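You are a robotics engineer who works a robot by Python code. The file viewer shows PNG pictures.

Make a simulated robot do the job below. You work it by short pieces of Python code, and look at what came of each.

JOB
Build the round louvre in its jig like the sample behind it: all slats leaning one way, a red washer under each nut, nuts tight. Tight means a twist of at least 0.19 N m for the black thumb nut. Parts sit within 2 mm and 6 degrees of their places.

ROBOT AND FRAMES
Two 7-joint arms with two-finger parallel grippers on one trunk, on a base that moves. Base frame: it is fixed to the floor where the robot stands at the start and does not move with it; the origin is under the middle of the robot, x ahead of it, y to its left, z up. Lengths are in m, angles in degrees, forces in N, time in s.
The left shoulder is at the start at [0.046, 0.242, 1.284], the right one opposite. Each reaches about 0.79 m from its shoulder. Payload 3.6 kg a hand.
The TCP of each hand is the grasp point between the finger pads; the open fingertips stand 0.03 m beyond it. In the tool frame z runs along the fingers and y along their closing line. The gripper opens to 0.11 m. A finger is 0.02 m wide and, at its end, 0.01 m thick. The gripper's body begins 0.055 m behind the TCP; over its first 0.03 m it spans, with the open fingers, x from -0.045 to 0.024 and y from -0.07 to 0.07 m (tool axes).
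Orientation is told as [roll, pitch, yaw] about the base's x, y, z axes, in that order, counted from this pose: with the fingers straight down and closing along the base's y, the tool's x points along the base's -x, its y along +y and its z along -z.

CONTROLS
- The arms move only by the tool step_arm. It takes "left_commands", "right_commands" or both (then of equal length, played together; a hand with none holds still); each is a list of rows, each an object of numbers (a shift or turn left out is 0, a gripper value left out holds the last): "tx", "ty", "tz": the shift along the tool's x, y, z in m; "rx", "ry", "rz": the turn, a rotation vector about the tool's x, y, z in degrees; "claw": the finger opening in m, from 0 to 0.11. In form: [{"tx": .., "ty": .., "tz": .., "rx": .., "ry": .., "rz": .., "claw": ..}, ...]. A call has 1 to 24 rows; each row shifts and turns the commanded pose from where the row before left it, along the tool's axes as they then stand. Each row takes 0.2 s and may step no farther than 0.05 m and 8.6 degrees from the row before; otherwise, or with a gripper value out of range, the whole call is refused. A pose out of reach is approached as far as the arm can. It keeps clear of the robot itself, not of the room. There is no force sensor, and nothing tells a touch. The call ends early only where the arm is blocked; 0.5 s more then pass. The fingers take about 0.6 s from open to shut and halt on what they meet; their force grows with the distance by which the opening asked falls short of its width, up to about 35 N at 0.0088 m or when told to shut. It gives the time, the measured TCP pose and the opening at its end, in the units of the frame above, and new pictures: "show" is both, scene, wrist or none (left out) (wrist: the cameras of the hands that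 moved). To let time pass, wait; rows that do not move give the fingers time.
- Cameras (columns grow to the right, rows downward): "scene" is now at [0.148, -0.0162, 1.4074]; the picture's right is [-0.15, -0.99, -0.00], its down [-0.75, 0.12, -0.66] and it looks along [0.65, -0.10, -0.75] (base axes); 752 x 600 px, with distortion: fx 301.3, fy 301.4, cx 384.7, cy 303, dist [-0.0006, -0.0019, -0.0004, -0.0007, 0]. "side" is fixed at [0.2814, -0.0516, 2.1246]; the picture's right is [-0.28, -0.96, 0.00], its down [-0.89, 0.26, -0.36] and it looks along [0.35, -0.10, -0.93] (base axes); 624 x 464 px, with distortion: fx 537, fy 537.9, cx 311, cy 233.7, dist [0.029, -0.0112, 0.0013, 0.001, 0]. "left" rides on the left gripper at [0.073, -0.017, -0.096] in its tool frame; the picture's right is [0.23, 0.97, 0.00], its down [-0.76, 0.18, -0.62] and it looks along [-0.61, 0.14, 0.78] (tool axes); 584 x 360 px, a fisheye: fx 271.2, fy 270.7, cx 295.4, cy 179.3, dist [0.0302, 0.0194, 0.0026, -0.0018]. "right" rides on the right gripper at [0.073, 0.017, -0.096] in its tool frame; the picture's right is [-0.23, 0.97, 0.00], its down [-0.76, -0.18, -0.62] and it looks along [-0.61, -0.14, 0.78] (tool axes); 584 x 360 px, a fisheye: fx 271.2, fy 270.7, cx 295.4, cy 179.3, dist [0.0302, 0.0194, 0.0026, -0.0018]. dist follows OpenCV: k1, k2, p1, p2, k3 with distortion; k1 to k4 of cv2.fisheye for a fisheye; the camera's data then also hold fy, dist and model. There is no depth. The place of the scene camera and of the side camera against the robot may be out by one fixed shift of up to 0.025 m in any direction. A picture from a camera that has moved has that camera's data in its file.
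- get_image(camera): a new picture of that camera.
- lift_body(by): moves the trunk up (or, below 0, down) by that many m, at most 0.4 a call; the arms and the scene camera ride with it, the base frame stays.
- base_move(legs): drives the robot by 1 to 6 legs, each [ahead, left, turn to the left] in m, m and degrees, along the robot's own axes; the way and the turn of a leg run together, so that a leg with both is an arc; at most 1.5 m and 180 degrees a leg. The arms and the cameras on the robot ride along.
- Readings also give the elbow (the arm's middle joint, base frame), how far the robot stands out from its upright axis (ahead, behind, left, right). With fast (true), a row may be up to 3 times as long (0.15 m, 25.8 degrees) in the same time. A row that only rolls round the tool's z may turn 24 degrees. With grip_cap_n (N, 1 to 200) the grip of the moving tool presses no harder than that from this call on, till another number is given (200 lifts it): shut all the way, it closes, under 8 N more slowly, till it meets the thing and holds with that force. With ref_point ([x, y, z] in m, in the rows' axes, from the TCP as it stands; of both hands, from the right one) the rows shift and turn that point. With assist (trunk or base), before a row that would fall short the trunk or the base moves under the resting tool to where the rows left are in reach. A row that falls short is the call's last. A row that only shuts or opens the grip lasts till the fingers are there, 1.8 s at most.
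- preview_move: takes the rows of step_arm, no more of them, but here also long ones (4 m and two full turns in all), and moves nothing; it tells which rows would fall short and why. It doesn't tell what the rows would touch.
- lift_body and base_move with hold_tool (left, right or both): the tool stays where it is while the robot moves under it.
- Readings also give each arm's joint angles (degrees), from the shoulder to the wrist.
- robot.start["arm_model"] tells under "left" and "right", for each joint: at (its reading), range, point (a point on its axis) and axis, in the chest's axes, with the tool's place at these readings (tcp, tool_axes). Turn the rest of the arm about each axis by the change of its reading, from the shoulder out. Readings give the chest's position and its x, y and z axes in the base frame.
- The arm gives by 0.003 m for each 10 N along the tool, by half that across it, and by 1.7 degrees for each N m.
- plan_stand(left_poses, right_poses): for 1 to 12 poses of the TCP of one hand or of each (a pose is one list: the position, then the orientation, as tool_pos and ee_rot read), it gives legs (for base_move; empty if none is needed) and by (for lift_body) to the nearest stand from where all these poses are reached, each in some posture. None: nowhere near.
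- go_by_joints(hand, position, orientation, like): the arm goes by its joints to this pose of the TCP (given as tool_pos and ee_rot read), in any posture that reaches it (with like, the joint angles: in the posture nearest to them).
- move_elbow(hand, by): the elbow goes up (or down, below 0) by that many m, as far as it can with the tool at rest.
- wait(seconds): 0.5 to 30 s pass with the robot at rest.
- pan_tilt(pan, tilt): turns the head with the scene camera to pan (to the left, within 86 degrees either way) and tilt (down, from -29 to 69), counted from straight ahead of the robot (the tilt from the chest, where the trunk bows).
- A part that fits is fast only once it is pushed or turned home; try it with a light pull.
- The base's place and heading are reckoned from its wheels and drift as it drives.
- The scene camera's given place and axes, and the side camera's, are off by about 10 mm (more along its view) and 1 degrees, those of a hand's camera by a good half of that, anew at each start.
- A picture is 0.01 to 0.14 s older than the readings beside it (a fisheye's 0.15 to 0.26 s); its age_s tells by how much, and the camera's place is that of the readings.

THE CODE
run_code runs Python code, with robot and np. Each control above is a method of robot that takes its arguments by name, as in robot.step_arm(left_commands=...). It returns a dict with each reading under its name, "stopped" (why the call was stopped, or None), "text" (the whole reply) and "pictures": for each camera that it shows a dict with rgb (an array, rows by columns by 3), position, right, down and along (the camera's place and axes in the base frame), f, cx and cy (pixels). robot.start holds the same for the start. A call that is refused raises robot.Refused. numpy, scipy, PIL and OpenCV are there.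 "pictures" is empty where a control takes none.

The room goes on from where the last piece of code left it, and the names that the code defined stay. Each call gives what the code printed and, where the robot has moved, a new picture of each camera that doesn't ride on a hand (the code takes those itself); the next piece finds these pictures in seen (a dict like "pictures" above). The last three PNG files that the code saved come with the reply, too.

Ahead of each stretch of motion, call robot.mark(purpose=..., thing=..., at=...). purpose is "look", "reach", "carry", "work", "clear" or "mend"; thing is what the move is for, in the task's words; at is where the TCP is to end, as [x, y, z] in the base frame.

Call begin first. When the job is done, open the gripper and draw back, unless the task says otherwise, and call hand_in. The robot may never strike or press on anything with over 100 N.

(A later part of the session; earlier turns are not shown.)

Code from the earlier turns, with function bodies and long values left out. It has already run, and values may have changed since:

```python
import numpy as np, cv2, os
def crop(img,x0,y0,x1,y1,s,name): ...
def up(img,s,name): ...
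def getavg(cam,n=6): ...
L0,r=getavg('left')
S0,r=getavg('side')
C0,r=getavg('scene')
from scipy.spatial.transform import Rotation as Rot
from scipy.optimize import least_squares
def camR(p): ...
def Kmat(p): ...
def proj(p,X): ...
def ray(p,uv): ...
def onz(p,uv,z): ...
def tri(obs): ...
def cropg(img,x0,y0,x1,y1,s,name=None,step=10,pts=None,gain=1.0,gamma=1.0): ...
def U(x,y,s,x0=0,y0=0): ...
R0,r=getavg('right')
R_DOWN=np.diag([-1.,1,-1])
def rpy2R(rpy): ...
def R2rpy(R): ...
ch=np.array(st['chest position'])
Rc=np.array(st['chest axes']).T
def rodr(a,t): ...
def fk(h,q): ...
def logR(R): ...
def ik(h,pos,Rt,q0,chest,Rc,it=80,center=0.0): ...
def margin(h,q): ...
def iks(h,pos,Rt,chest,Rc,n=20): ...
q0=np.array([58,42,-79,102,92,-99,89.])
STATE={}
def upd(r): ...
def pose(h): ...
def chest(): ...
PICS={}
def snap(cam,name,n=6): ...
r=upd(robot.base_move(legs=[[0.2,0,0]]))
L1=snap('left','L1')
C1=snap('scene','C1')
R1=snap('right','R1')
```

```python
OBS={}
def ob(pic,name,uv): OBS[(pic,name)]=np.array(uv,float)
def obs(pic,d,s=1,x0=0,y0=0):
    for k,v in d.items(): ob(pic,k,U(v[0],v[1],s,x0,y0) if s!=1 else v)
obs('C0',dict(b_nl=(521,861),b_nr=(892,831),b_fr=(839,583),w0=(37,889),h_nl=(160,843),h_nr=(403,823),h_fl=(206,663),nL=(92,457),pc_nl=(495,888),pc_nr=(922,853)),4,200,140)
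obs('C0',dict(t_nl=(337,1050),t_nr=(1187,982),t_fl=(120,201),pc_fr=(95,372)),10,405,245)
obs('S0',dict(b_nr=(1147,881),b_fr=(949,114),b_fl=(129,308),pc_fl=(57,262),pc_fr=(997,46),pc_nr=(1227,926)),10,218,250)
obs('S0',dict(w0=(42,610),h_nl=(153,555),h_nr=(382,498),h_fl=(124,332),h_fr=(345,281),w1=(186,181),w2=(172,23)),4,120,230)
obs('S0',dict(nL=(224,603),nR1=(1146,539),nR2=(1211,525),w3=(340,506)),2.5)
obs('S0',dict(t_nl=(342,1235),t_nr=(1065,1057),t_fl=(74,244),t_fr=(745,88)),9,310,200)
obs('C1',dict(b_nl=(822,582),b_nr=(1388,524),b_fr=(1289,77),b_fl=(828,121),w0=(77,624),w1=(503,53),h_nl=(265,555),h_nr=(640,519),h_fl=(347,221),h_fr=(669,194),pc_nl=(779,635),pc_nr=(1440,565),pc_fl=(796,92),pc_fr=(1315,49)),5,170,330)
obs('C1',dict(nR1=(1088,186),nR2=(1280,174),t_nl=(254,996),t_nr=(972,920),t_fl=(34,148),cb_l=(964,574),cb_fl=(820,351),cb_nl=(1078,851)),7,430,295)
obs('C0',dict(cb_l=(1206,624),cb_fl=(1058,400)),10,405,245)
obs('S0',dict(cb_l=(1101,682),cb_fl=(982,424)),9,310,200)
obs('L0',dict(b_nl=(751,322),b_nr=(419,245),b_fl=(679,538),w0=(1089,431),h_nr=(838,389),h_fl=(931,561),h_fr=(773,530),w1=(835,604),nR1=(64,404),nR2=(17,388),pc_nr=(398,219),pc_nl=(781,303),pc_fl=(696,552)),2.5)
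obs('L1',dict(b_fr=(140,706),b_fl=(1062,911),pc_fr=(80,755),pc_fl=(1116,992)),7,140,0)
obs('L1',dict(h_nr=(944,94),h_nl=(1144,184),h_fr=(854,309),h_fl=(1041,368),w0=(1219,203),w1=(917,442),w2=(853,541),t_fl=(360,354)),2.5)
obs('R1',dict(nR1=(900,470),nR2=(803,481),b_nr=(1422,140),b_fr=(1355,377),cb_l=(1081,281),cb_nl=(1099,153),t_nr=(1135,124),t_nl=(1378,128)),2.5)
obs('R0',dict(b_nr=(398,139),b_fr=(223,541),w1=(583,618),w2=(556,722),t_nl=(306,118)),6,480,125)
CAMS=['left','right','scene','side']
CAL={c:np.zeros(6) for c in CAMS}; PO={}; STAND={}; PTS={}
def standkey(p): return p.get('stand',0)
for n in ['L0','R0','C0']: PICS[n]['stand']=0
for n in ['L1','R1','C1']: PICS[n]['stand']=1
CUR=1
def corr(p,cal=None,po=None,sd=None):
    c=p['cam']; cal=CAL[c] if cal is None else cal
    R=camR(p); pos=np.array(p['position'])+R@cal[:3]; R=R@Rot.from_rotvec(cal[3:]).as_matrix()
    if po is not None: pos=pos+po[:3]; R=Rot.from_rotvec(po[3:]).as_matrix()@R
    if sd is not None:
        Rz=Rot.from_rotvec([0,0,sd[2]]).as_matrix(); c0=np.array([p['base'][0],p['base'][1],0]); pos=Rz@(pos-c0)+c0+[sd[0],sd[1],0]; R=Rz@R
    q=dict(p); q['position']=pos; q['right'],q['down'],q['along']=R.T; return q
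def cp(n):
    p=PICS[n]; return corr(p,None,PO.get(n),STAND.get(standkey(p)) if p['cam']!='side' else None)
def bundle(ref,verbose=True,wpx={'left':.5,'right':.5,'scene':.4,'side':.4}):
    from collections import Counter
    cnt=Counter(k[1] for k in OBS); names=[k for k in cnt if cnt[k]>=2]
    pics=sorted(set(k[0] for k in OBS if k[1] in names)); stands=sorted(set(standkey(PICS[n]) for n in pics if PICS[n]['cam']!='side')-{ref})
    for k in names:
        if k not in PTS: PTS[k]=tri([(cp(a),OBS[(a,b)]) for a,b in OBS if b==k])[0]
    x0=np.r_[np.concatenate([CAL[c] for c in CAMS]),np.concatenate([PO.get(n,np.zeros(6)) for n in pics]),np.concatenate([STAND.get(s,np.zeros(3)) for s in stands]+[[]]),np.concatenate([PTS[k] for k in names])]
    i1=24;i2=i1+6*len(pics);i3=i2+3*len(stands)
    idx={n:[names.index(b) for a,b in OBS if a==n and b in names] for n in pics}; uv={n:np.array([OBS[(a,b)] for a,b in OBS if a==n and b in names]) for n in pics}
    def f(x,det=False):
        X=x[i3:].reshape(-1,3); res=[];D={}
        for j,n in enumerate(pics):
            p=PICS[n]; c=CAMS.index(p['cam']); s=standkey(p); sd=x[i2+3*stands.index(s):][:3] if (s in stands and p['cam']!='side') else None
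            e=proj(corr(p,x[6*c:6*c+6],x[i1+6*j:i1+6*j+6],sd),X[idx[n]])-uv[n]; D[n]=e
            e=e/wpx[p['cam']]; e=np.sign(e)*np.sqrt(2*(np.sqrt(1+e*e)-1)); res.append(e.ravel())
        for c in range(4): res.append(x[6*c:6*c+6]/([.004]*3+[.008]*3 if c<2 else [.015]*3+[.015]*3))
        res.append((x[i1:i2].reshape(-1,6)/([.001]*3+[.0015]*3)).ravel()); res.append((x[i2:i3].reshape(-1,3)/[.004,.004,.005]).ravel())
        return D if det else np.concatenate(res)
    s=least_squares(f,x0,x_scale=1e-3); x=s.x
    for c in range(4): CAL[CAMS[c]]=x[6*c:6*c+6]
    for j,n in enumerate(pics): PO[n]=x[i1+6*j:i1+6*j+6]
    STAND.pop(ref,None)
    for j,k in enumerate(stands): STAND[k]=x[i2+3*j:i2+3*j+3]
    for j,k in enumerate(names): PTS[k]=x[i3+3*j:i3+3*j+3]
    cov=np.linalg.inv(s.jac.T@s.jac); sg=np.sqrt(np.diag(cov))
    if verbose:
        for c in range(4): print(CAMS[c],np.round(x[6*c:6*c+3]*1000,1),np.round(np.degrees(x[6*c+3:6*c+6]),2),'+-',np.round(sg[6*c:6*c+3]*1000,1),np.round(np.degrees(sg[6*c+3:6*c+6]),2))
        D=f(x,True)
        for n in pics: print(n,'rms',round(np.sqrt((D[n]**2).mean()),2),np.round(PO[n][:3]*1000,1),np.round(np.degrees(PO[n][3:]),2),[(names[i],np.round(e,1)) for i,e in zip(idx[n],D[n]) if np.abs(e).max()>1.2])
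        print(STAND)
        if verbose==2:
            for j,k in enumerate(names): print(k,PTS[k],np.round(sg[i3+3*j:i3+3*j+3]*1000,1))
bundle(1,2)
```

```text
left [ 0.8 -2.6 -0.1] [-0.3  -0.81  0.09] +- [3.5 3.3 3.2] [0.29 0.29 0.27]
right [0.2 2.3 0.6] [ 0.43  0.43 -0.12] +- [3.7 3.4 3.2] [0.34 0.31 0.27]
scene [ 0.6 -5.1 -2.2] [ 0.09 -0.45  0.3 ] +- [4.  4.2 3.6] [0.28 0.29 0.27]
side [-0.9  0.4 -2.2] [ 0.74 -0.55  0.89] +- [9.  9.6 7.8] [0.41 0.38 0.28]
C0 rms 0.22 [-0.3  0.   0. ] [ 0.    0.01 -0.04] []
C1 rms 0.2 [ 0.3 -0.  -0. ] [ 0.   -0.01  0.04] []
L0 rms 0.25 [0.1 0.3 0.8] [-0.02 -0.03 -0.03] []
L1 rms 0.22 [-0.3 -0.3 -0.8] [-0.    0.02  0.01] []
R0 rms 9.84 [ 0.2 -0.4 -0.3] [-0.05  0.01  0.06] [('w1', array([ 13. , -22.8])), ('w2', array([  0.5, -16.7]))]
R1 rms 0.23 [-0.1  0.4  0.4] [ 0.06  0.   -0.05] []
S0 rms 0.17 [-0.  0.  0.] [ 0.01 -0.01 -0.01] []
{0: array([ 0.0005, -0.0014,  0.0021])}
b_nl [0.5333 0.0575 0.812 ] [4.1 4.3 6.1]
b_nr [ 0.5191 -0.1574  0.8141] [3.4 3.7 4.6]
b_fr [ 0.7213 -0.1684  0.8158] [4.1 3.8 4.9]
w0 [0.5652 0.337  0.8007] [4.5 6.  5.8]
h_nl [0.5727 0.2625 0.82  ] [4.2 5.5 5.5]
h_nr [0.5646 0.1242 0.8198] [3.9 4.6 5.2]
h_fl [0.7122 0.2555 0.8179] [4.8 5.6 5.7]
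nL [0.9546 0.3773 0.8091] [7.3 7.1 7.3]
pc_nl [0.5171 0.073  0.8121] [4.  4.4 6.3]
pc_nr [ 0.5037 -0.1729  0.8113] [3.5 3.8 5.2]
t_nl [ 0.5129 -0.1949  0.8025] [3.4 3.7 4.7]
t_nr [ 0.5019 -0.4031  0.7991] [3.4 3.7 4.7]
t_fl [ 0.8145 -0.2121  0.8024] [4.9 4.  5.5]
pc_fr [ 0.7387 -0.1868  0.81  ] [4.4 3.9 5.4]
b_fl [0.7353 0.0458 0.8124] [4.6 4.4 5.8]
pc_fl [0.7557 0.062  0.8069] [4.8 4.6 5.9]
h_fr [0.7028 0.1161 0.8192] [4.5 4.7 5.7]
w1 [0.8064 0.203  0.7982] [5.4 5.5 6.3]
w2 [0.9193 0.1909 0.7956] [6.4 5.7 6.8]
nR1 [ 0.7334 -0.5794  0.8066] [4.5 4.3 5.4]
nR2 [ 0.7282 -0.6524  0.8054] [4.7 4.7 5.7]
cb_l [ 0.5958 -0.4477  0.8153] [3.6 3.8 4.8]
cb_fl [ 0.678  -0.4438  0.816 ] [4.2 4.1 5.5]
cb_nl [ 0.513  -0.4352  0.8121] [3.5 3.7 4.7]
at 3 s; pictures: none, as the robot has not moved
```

```python
obs('R0',dict(w2=(583,618),w3=(556,722)),6,480,125); OBS.pop(('R0','w1'))
bundle(1,1)
print(PTS['w3'])
ch,Rc=chest()
qa=np.array(STATE['right_joint angles']); qb,e=ik('right',[0.60,-0.30,0.96],rpy2R([0,0,-3.2]),q0,ch,Rc,center=.5); print(qb,e)
for s in np.linspace(0,1,11):
    p,R,pts,_=fk('right',qa+(qb-qa)*s); print(round(s,1),ch+Rc@p,ch+Rc@pts[5],ch+Rc@pts[3])
```

```text
left [-0.3 -2.3 -0.2] [-0.39 -0.36 -0.04] +- [3.5 3.2 3.2] [0.28 0.29 0.26]
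right [0.7 1.1 0.4] [ 0.26  0.04 -0.02] +- [3.7 3.3 3.2] [0.32 0.31 0.26]
scene [ 2.  -6.5 -2.6] [ 0.01 -0.75  0.19] +- [4.  4.2 3.6] [0.28 0.29 0.27]
side [-7.5 -5.2 -4.8] [ 0.55 -0.36  0.56] +- [9.  9.4 7.8] [0.4  0.38 0.27]
C0 rms 0.19 [-0.2 -0.1  0.1] [-0.    0.   -0.01] []
C1 rms 0.18 [ 0.2  0.1 -0. ] [ 0.01 -0.01  0.01] []
L0 rms 0.23 [0.3 0.2 0.7] [-0.01 -0.04 -0.01] []
L1 rms 0.19 [-0.4 -0.2 -0.8] [0.01 0.03 0.  ] []
R0 rms 0.19 [-0.1 -0.1 -0.4] [-0.03  0.02  0.01] []
R1 rms 0.16 [0.1 0.2 0.4] [ 0.03 -0.01 -0.01] []
S0 rms 0.12 [0. 0. 0.] [ 0.   -0.01 -0.  ] []
{0: array([-0.0003, -0.0002, -0.0014])}
[1.0338 0.2449 0.8007]
[ 64.1488  61.3798 -78.2377 112.2152 101.1339 -98.0632  83.8488] 0.0002150404493903302
0.0 [ 0.4642 -0.645   1.0923] [ 0.4647 -0.6449  1.2822] [ 0.5159 -0.3733  1.1963]
0.1 [ 0.4012 -0.7083  1.2043] [ 0.4671 -0.6275  1.3631] [ 0.5081 -0.3911  1.2012]
0.2 [ 0.373  -0.7294  1.3581] [ 0.481  -0.59    1.4287] [ 0.5    -0.4066  1.2056]
0.3 [ 0.3959 -0.6864  1.5192] [ 0.5056 -0.5385  1.4727] [ 0.4916 -0.4203  1.2088]
0.4 [ 0.4714 -0.5799  1.6381] [ 0.5376 -0.4799  1.4909] [ 0.4828 -0.4326  1.2106]
0.5 [ 0.5808 -0.4358  1.671 ] [ 0.5727 -0.4213  1.4818] [ 0.4731 -0.4441  1.2109]
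0.6 [ 0.6892 -0.2961  1.6002] [ 0.6052 -0.3694  1.4465] [ 0.4623 -0.4553  1.2099]
0.7 [ 0.7584 -0.2017  1.4442] [ 0.6291 -0.3292  1.3888] [ 0.4498 -0.4666  1.2077]
0.8 [ 0.7631 -0.1756  1.2505] [ 0.6388 -0.304   1.3148] [ 0.4353 -0.4781  1.2051]
0.9 [ 0.7025 -0.2159  1.0754] [ 0.6299 -0.2946  1.2323] [ 0.4184 -0.49    1.2026]
1.0 [ 0.6  -0.3   0.96] [ 0.6    -0.3     1.1499] [ 0.399  -0.5019  1.201 ]
at 3 s; pictures: none, as the robot has not moved
```

```python
CMD={'left':(np.array([0.6104,0.0271,1.0944]),R_DOWN.copy())}
tgt=[0.585,-0.285,0.98]
qb,e=ik('right',tgt,rpy2R([0,0,-3.3]),q0,ch,Rc,center=.5)
robot.mark(purpose='reach',thing='shortest slat',at=tgt)
try:
    r=upd(robot.go_by_joints(hand='right',position=tgt,orientation=[0,0,-3.3],like=[float(x) for x in qb])); print(r['text'])
    CMD['right']=(np.array(tgt),rpy2R([0,0,-3.3]))
    R2=snap('right','R2'); R2['stand']=1; up(R2['rgb'],2.5,'a.png')
except robot.Refused as ex: print('refused',ex)
```

```text
t: 9.5
left_tool_pos: [0.6095, 0.0262, 1.0948]
left_ee_rot: [0.1, 0.0, 0.0]
left_opening: 0.1098
left_joint angles: [104.5, 17.0, -101.7, 102.1, 126.7, -95.4, 112.2]
left_elbow: [0.5492, 0.3055, 1.3299]
right_tool_pos: [0.5838, -0.2853, 0.9803]
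right_ee_rot: [0.0, 0.0, -3.2]
right_opening: 0.1099
right_joint angles: [69.4, 62.3, -82.3, 117.8, 103.7, -99.6, 89.5]
right_elbow: [0.4026, -0.5051, 1.2142]
trunk travel left (down, up): [-0.399, 0.364]
robot x, y, heading: [0.2042, -0.0006, 0.1]
stands out: [0.467, 0.299, 0.364, 0.572]
chest position: [0.2252, 0.0005, 1.2848]
chest axes: [[0.9972, -0.0006, -0.0742], [0.0006, 1.0, 0.0002], [0.0742, -0.0002, 0.9972]]
head pan, tilt: [-8.8, 48.9]
at 10 s; pictures: scene, side, a.png
```

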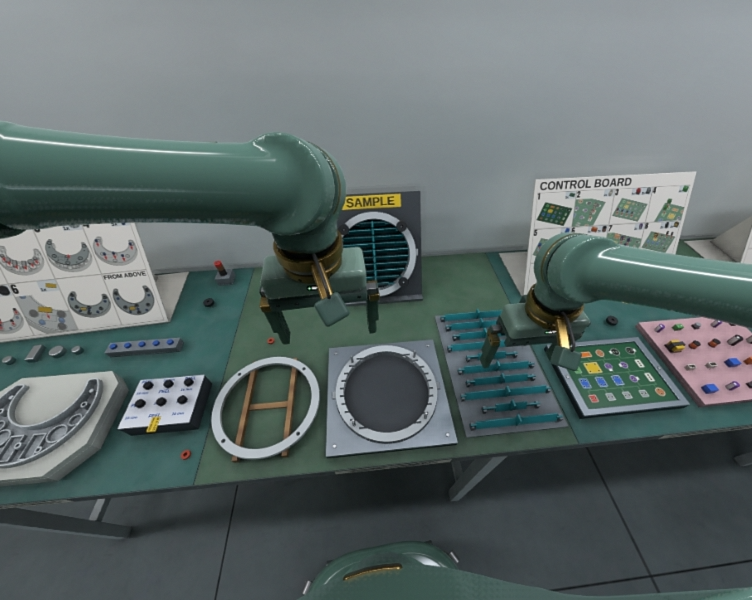

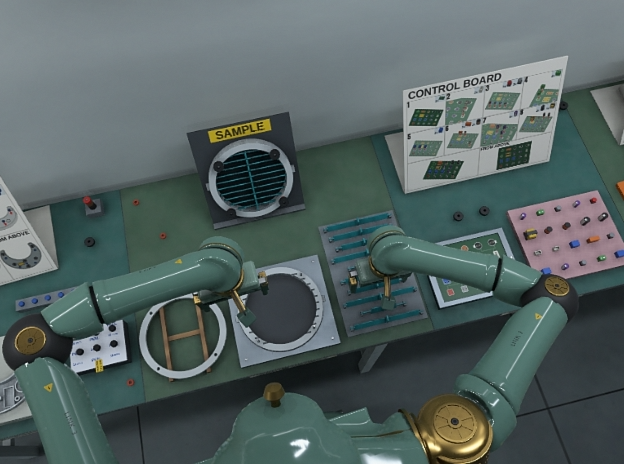

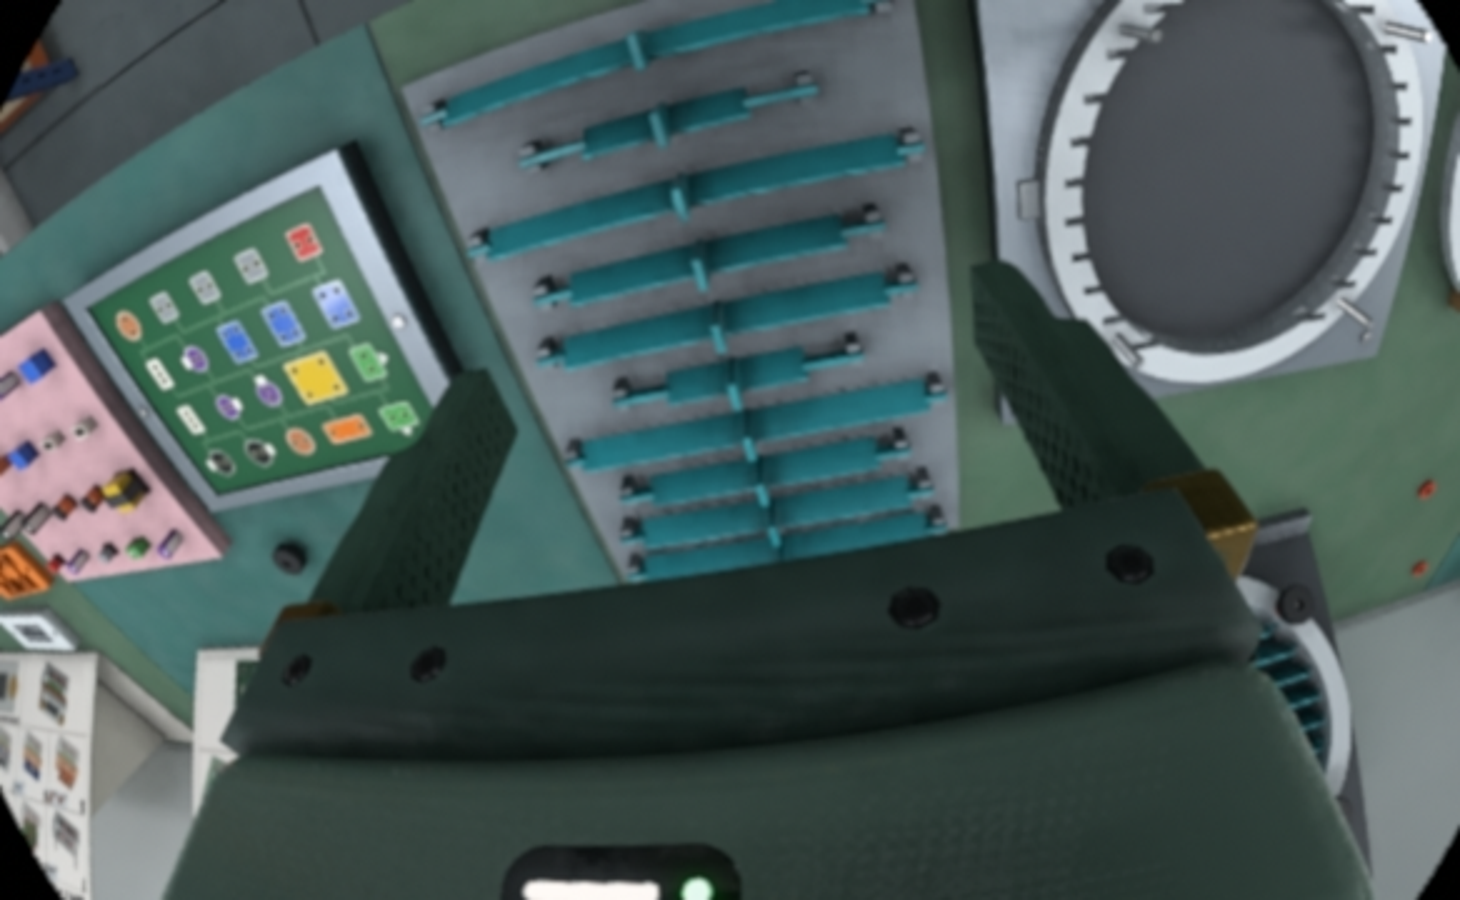

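```python
R2=snap('right','R2',16); R2['stand']=1
def sharp(img,sig=1.2,it=12):
    a=img.astype(np.float32)/255; a=a**2.2+1e-3; u=a.copy()
    for i in range(it):
        u=u*cv2.GaussianBlur(a/cv2.GaussianBlur(u,(0,0),sig),(0,0),sig)
    return (np.clip(u-1e-3,0,1)**(1/2.2)*255+.5).astype(np.uint8)
sh=sharp(R2['rgb'])
cropg(sh,160,0,380,140,7,'a.png',gamma=.8)
cropg(sh,385,0,584,170,7,'b.png')
cropg(sh,200,100,390,240,7,'c.png',gamma=.8)
```

```text
at 10 s; pictures: a.png, b.png, c.png
```

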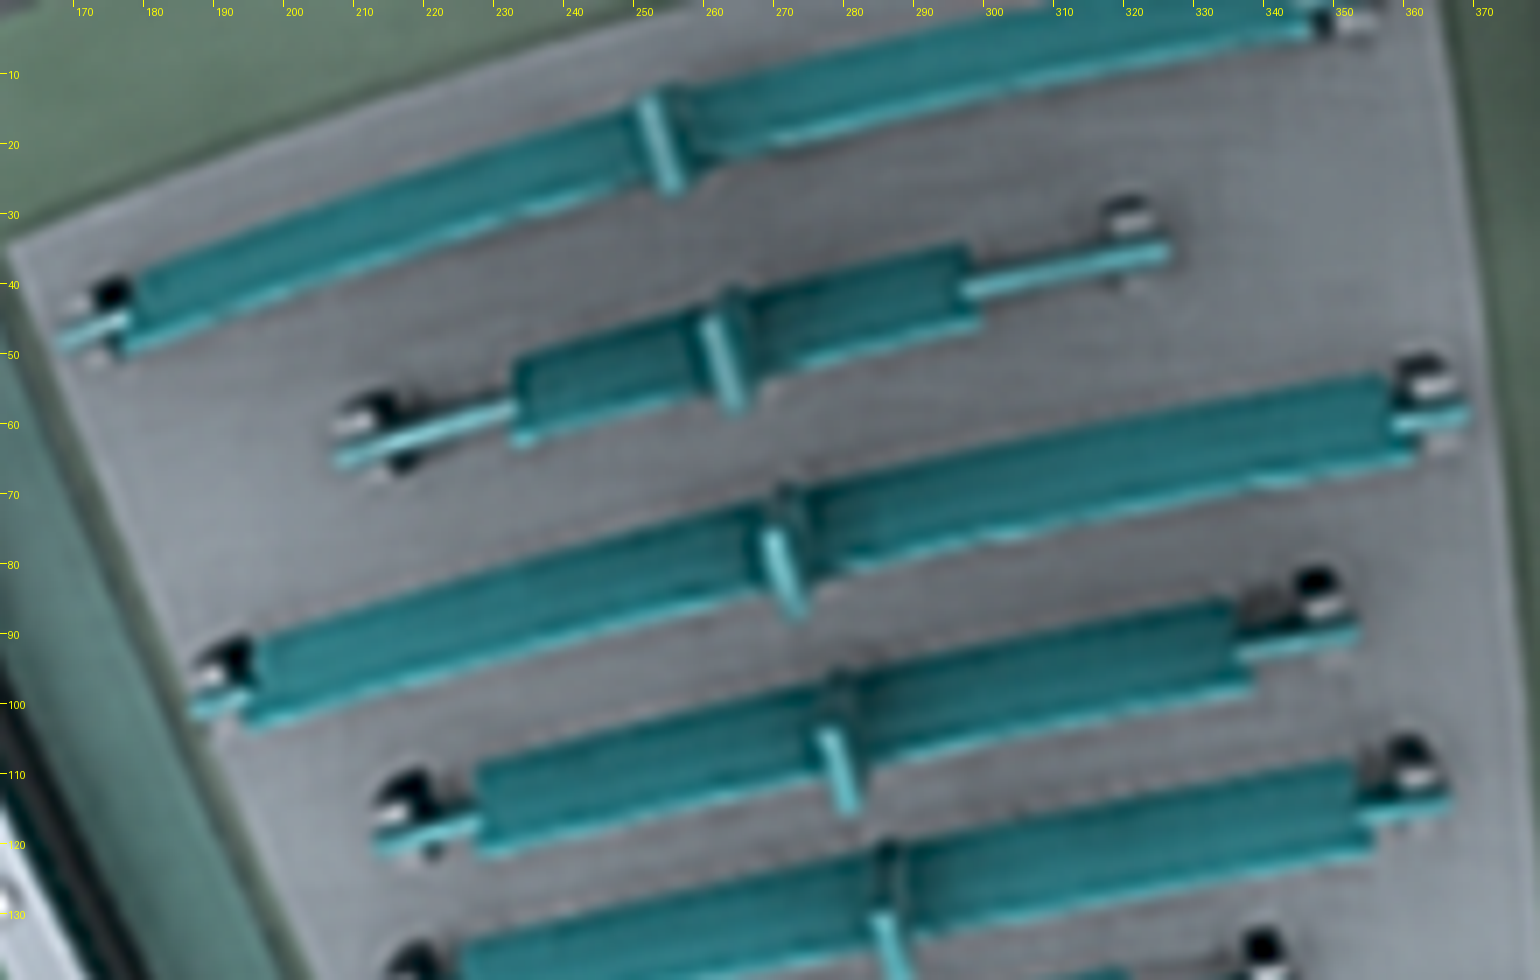

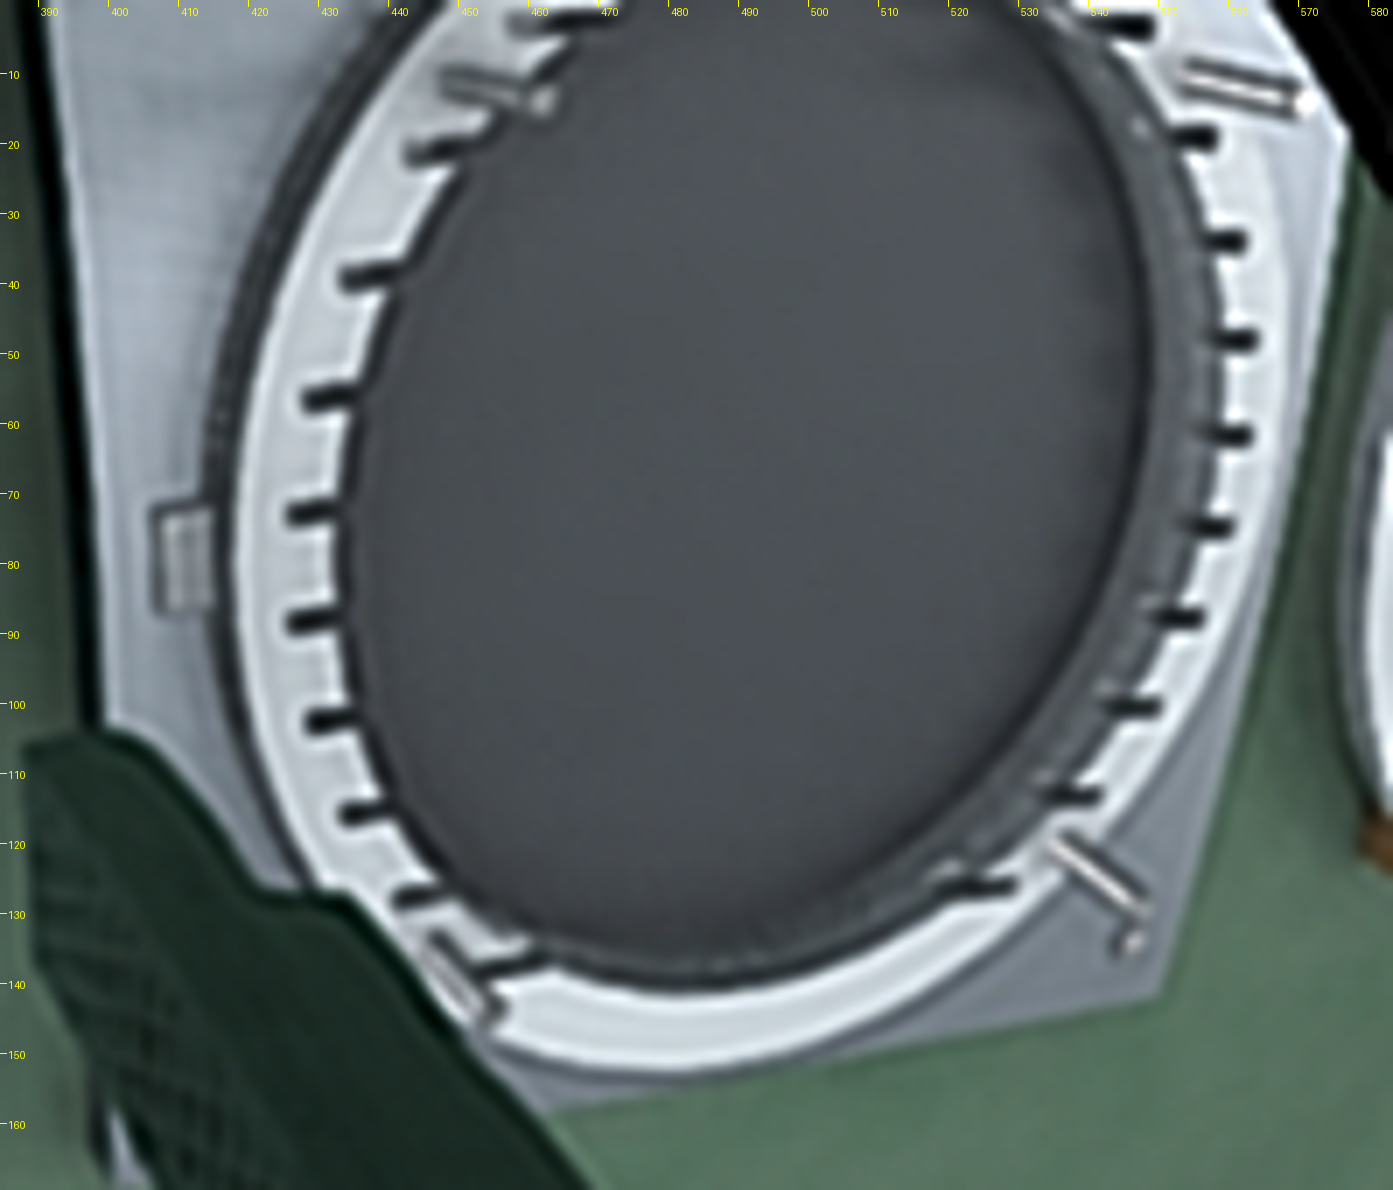

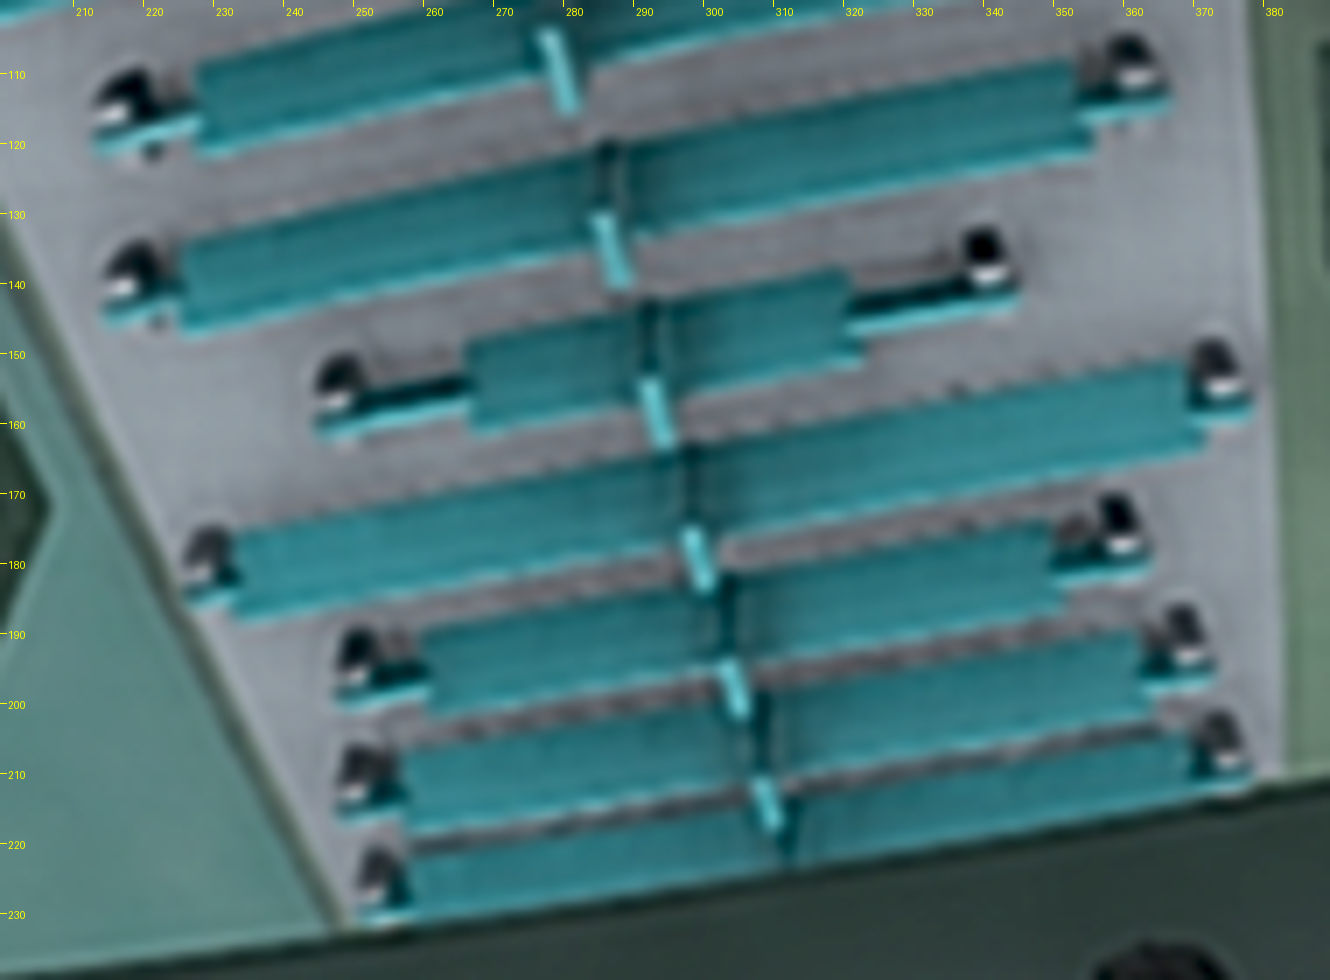

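```python
def toolproj(p,Xt,n=None):
    q=corr(p); return proj(q,p['tcp']+np.atleast_2d(Xt)@p['R'].T)
def fingerpts(o): return [[sx*.01,sy*(o/2+t),z] for sx in(-1,1) for sy in (-1,1) for t in (0,.01) for z in (.03,)]+[[sx*.01,sy*o/2,z] for sx in(-1,1) for sy in (-1,1) for z in (0,-.03)]
pp=toolproj(R2,fingerpts(.1099))
cropg(sharp(R2['rgb']),110,135,230,255,9,'a.png',gamma=.55,pts=pp)
cropg(sharp(R2['rgb']),375,90,495,210,9,'b.png',gamma=.55,pts=pp)
cropg(sharp(R1['rgb']),375,90,495,210,9,'c.png',gamma=.55,pts=pp)
print(np.c_[fingerpts(.1099),pp])
for n in ['R0','R1','R2','L0','L1']:
    p=PICS[n]; print(n,p['R'].T@(p['position']-p['tcp']), (p['R'].T@camR(p)).T.ravel())
```

```text
[[ -0.01    -0.0549   0.03   206.9586 172.4399]
 [ -0.01    -0.0649   0.03   192.8567 175.4436]
 [ -0.01     0.0549   0.03   393.2512 136.6932]
 [ -0.01     0.0649   0.03   410.173  133.8045]
 [  0.01    -0.0549   0.03   193.1829 144.9108]
 [  0.01    -0.0649   0.03   178.5717 148.7193]
 [  0.01     0.0549   0.03   391.8068 103.6226]
 [  0.01     0.0649   0.03   409.9367 100.8021]
 [ -0.01    -0.0549   0.     192.8257 207.0274]
 [ -0.01    -0.0549  -0.03   175.4324 253.3738]
 [ -0.01     0.0549   0.     411.4536 168.6503]
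 [ -0.01     0.0549  -0.03   435.4862 214.6895]
 [  0.01    -0.0549   0.     174.8623 177.4336]
 [  0.01    -0.0549  -0.03   151.2124 223.2525]
 [  0.01     0.0549   0.     412.4693 131.2712]
 [  0.01     0.0549  -0.03   441.9131 174.2211]]
R0 [ 0.0737  0.018  -0.0955] [-0.2264  0.974   0.0009 -0.7614 -0.1764 -0.6238 -0.6075 -0.1419  0.7816]
R1 [ 0.0729  0.0172 -0.0962] [-0.2264  0.974   0.0011 -0.762  -0.1764 -0.6231 -0.6067 -0.1419  0.7822]
R2 [ 0.0711  0.018  -0.0961] [-0.2265  0.974   0.0022 -0.763  -0.176  -0.622  -0.6054 -0.1425  0.783 ]
L0 [ 0.0716 -0.0174 -0.0964] [ 0.2279  0.9737 -0.002  -0.7617  0.177  -0.6233 -0.6066  0.1436  0.7819]
L1 [ 0.0732 -0.0159 -0.0957] [ 0.228   0.9737  0.001  -0.7619  0.179  -0.6225 -0.6062  0.1412  0.7826]
at 10 s; pictures: a.png, b.png, c.png
```

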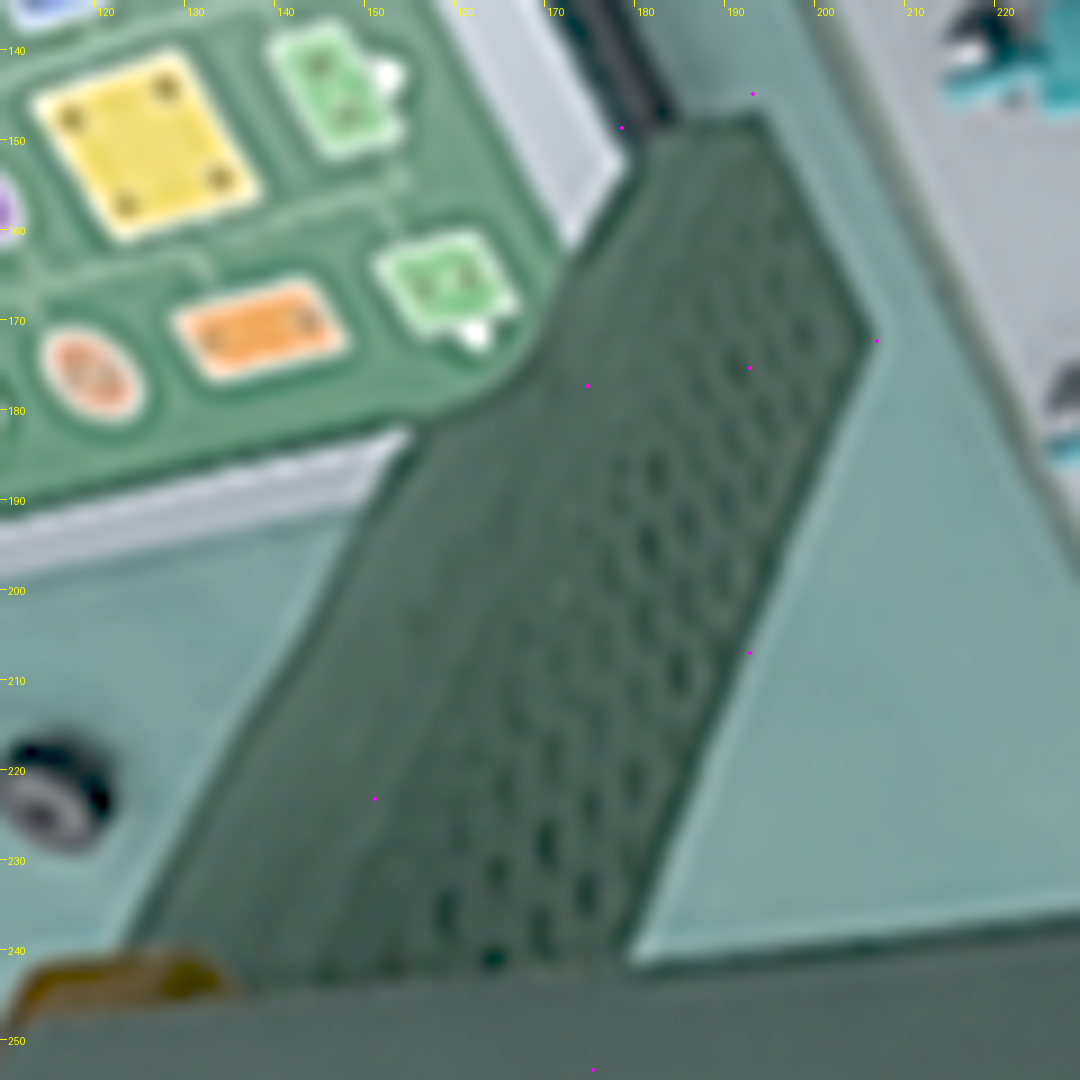

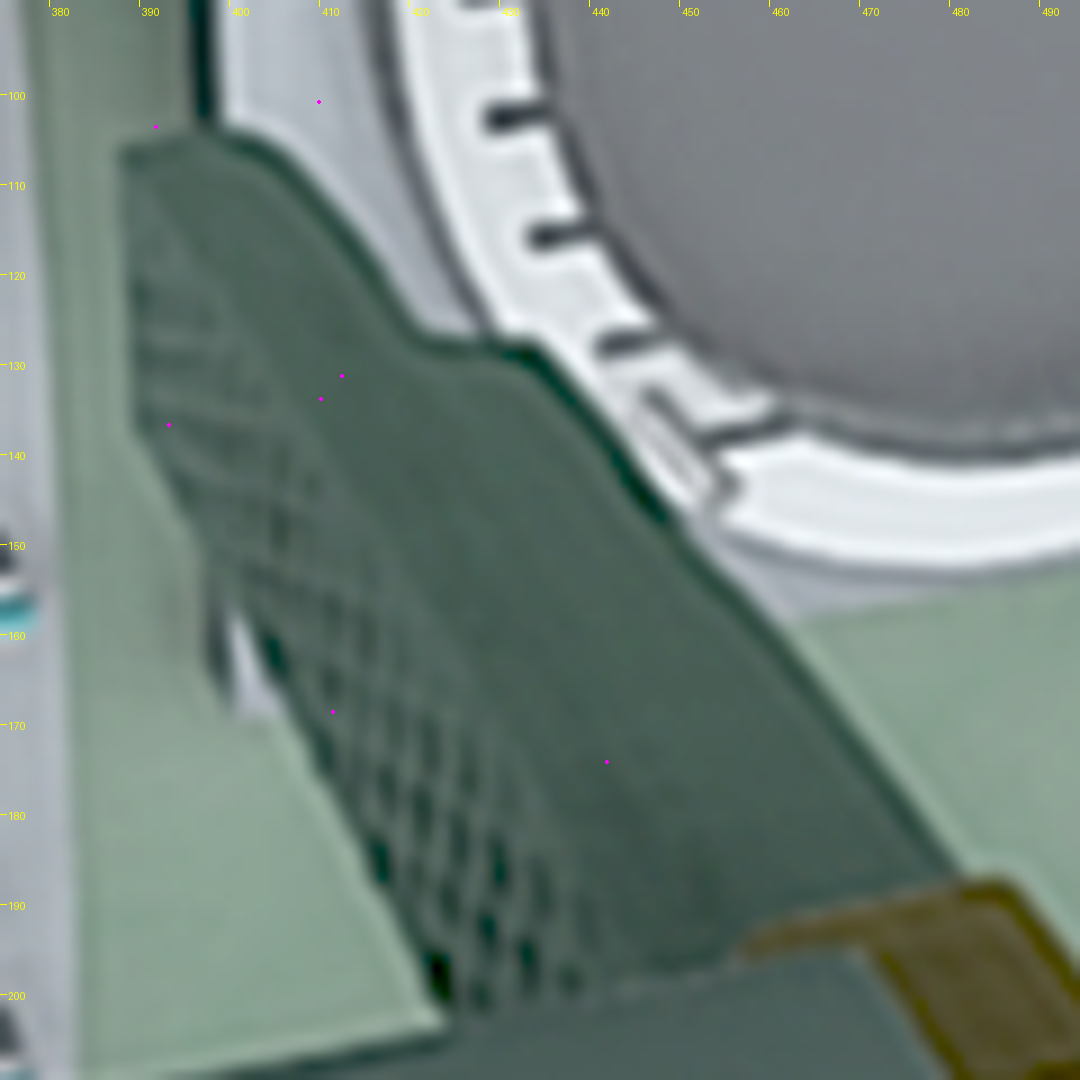

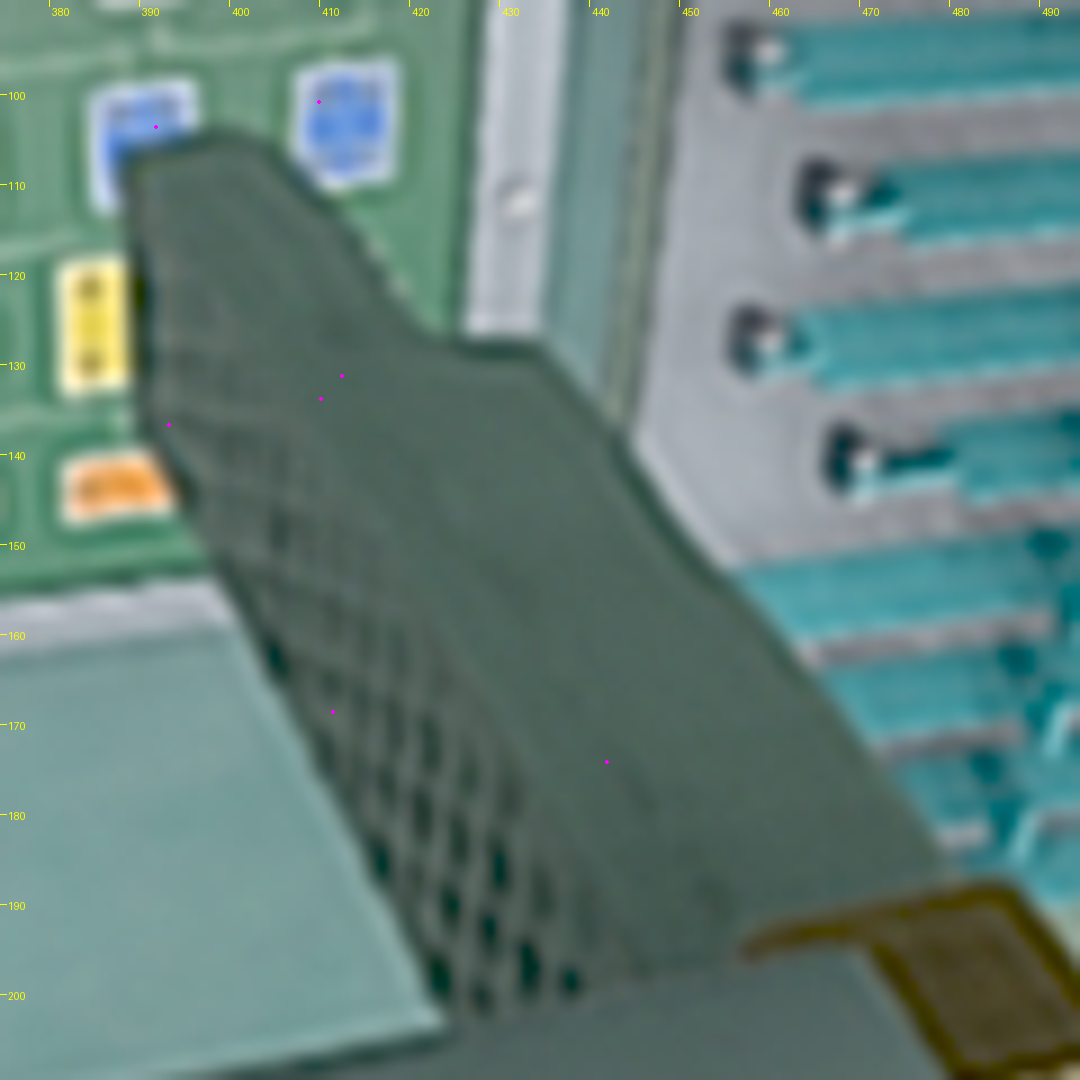

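```python
pp=toolproj(L1,fingerpts(.1098))
cropg(sharp(L0['rgb']),150,90,230,170,12,'a.png',gamma=.55)
cropg(sharp(L1['rgb']),360,130,440,210,12,'b.png',gamma=.55)
cropg(sharp(L1['rgb']),150,90,230,170,12,'c.png',gamma=.55)
print(np.c_[fingerpts(.1099),pp][:8])
```

```text
[[ -0.01    -0.0549   0.03   195.3964 142.3686]
 [ -0.01    -0.0649   0.03   178.6983 139.4428]
 [ -0.01     0.0549   0.03   380.6334 177.7452]
 [ -0.01     0.0649   0.03   394.8145 180.6763]
 [  0.01    -0.0549   0.03   196.3094 110.157 ]
 [  0.01    -0.0649   0.03   178.3896 107.2983]
 [  0.01     0.0549   0.03   394.4206 150.8468]
 [  0.01     0.0649   0.03   409.1615 154.5559]]
at 10 s; pictures: a.png, b.png, c.png
```

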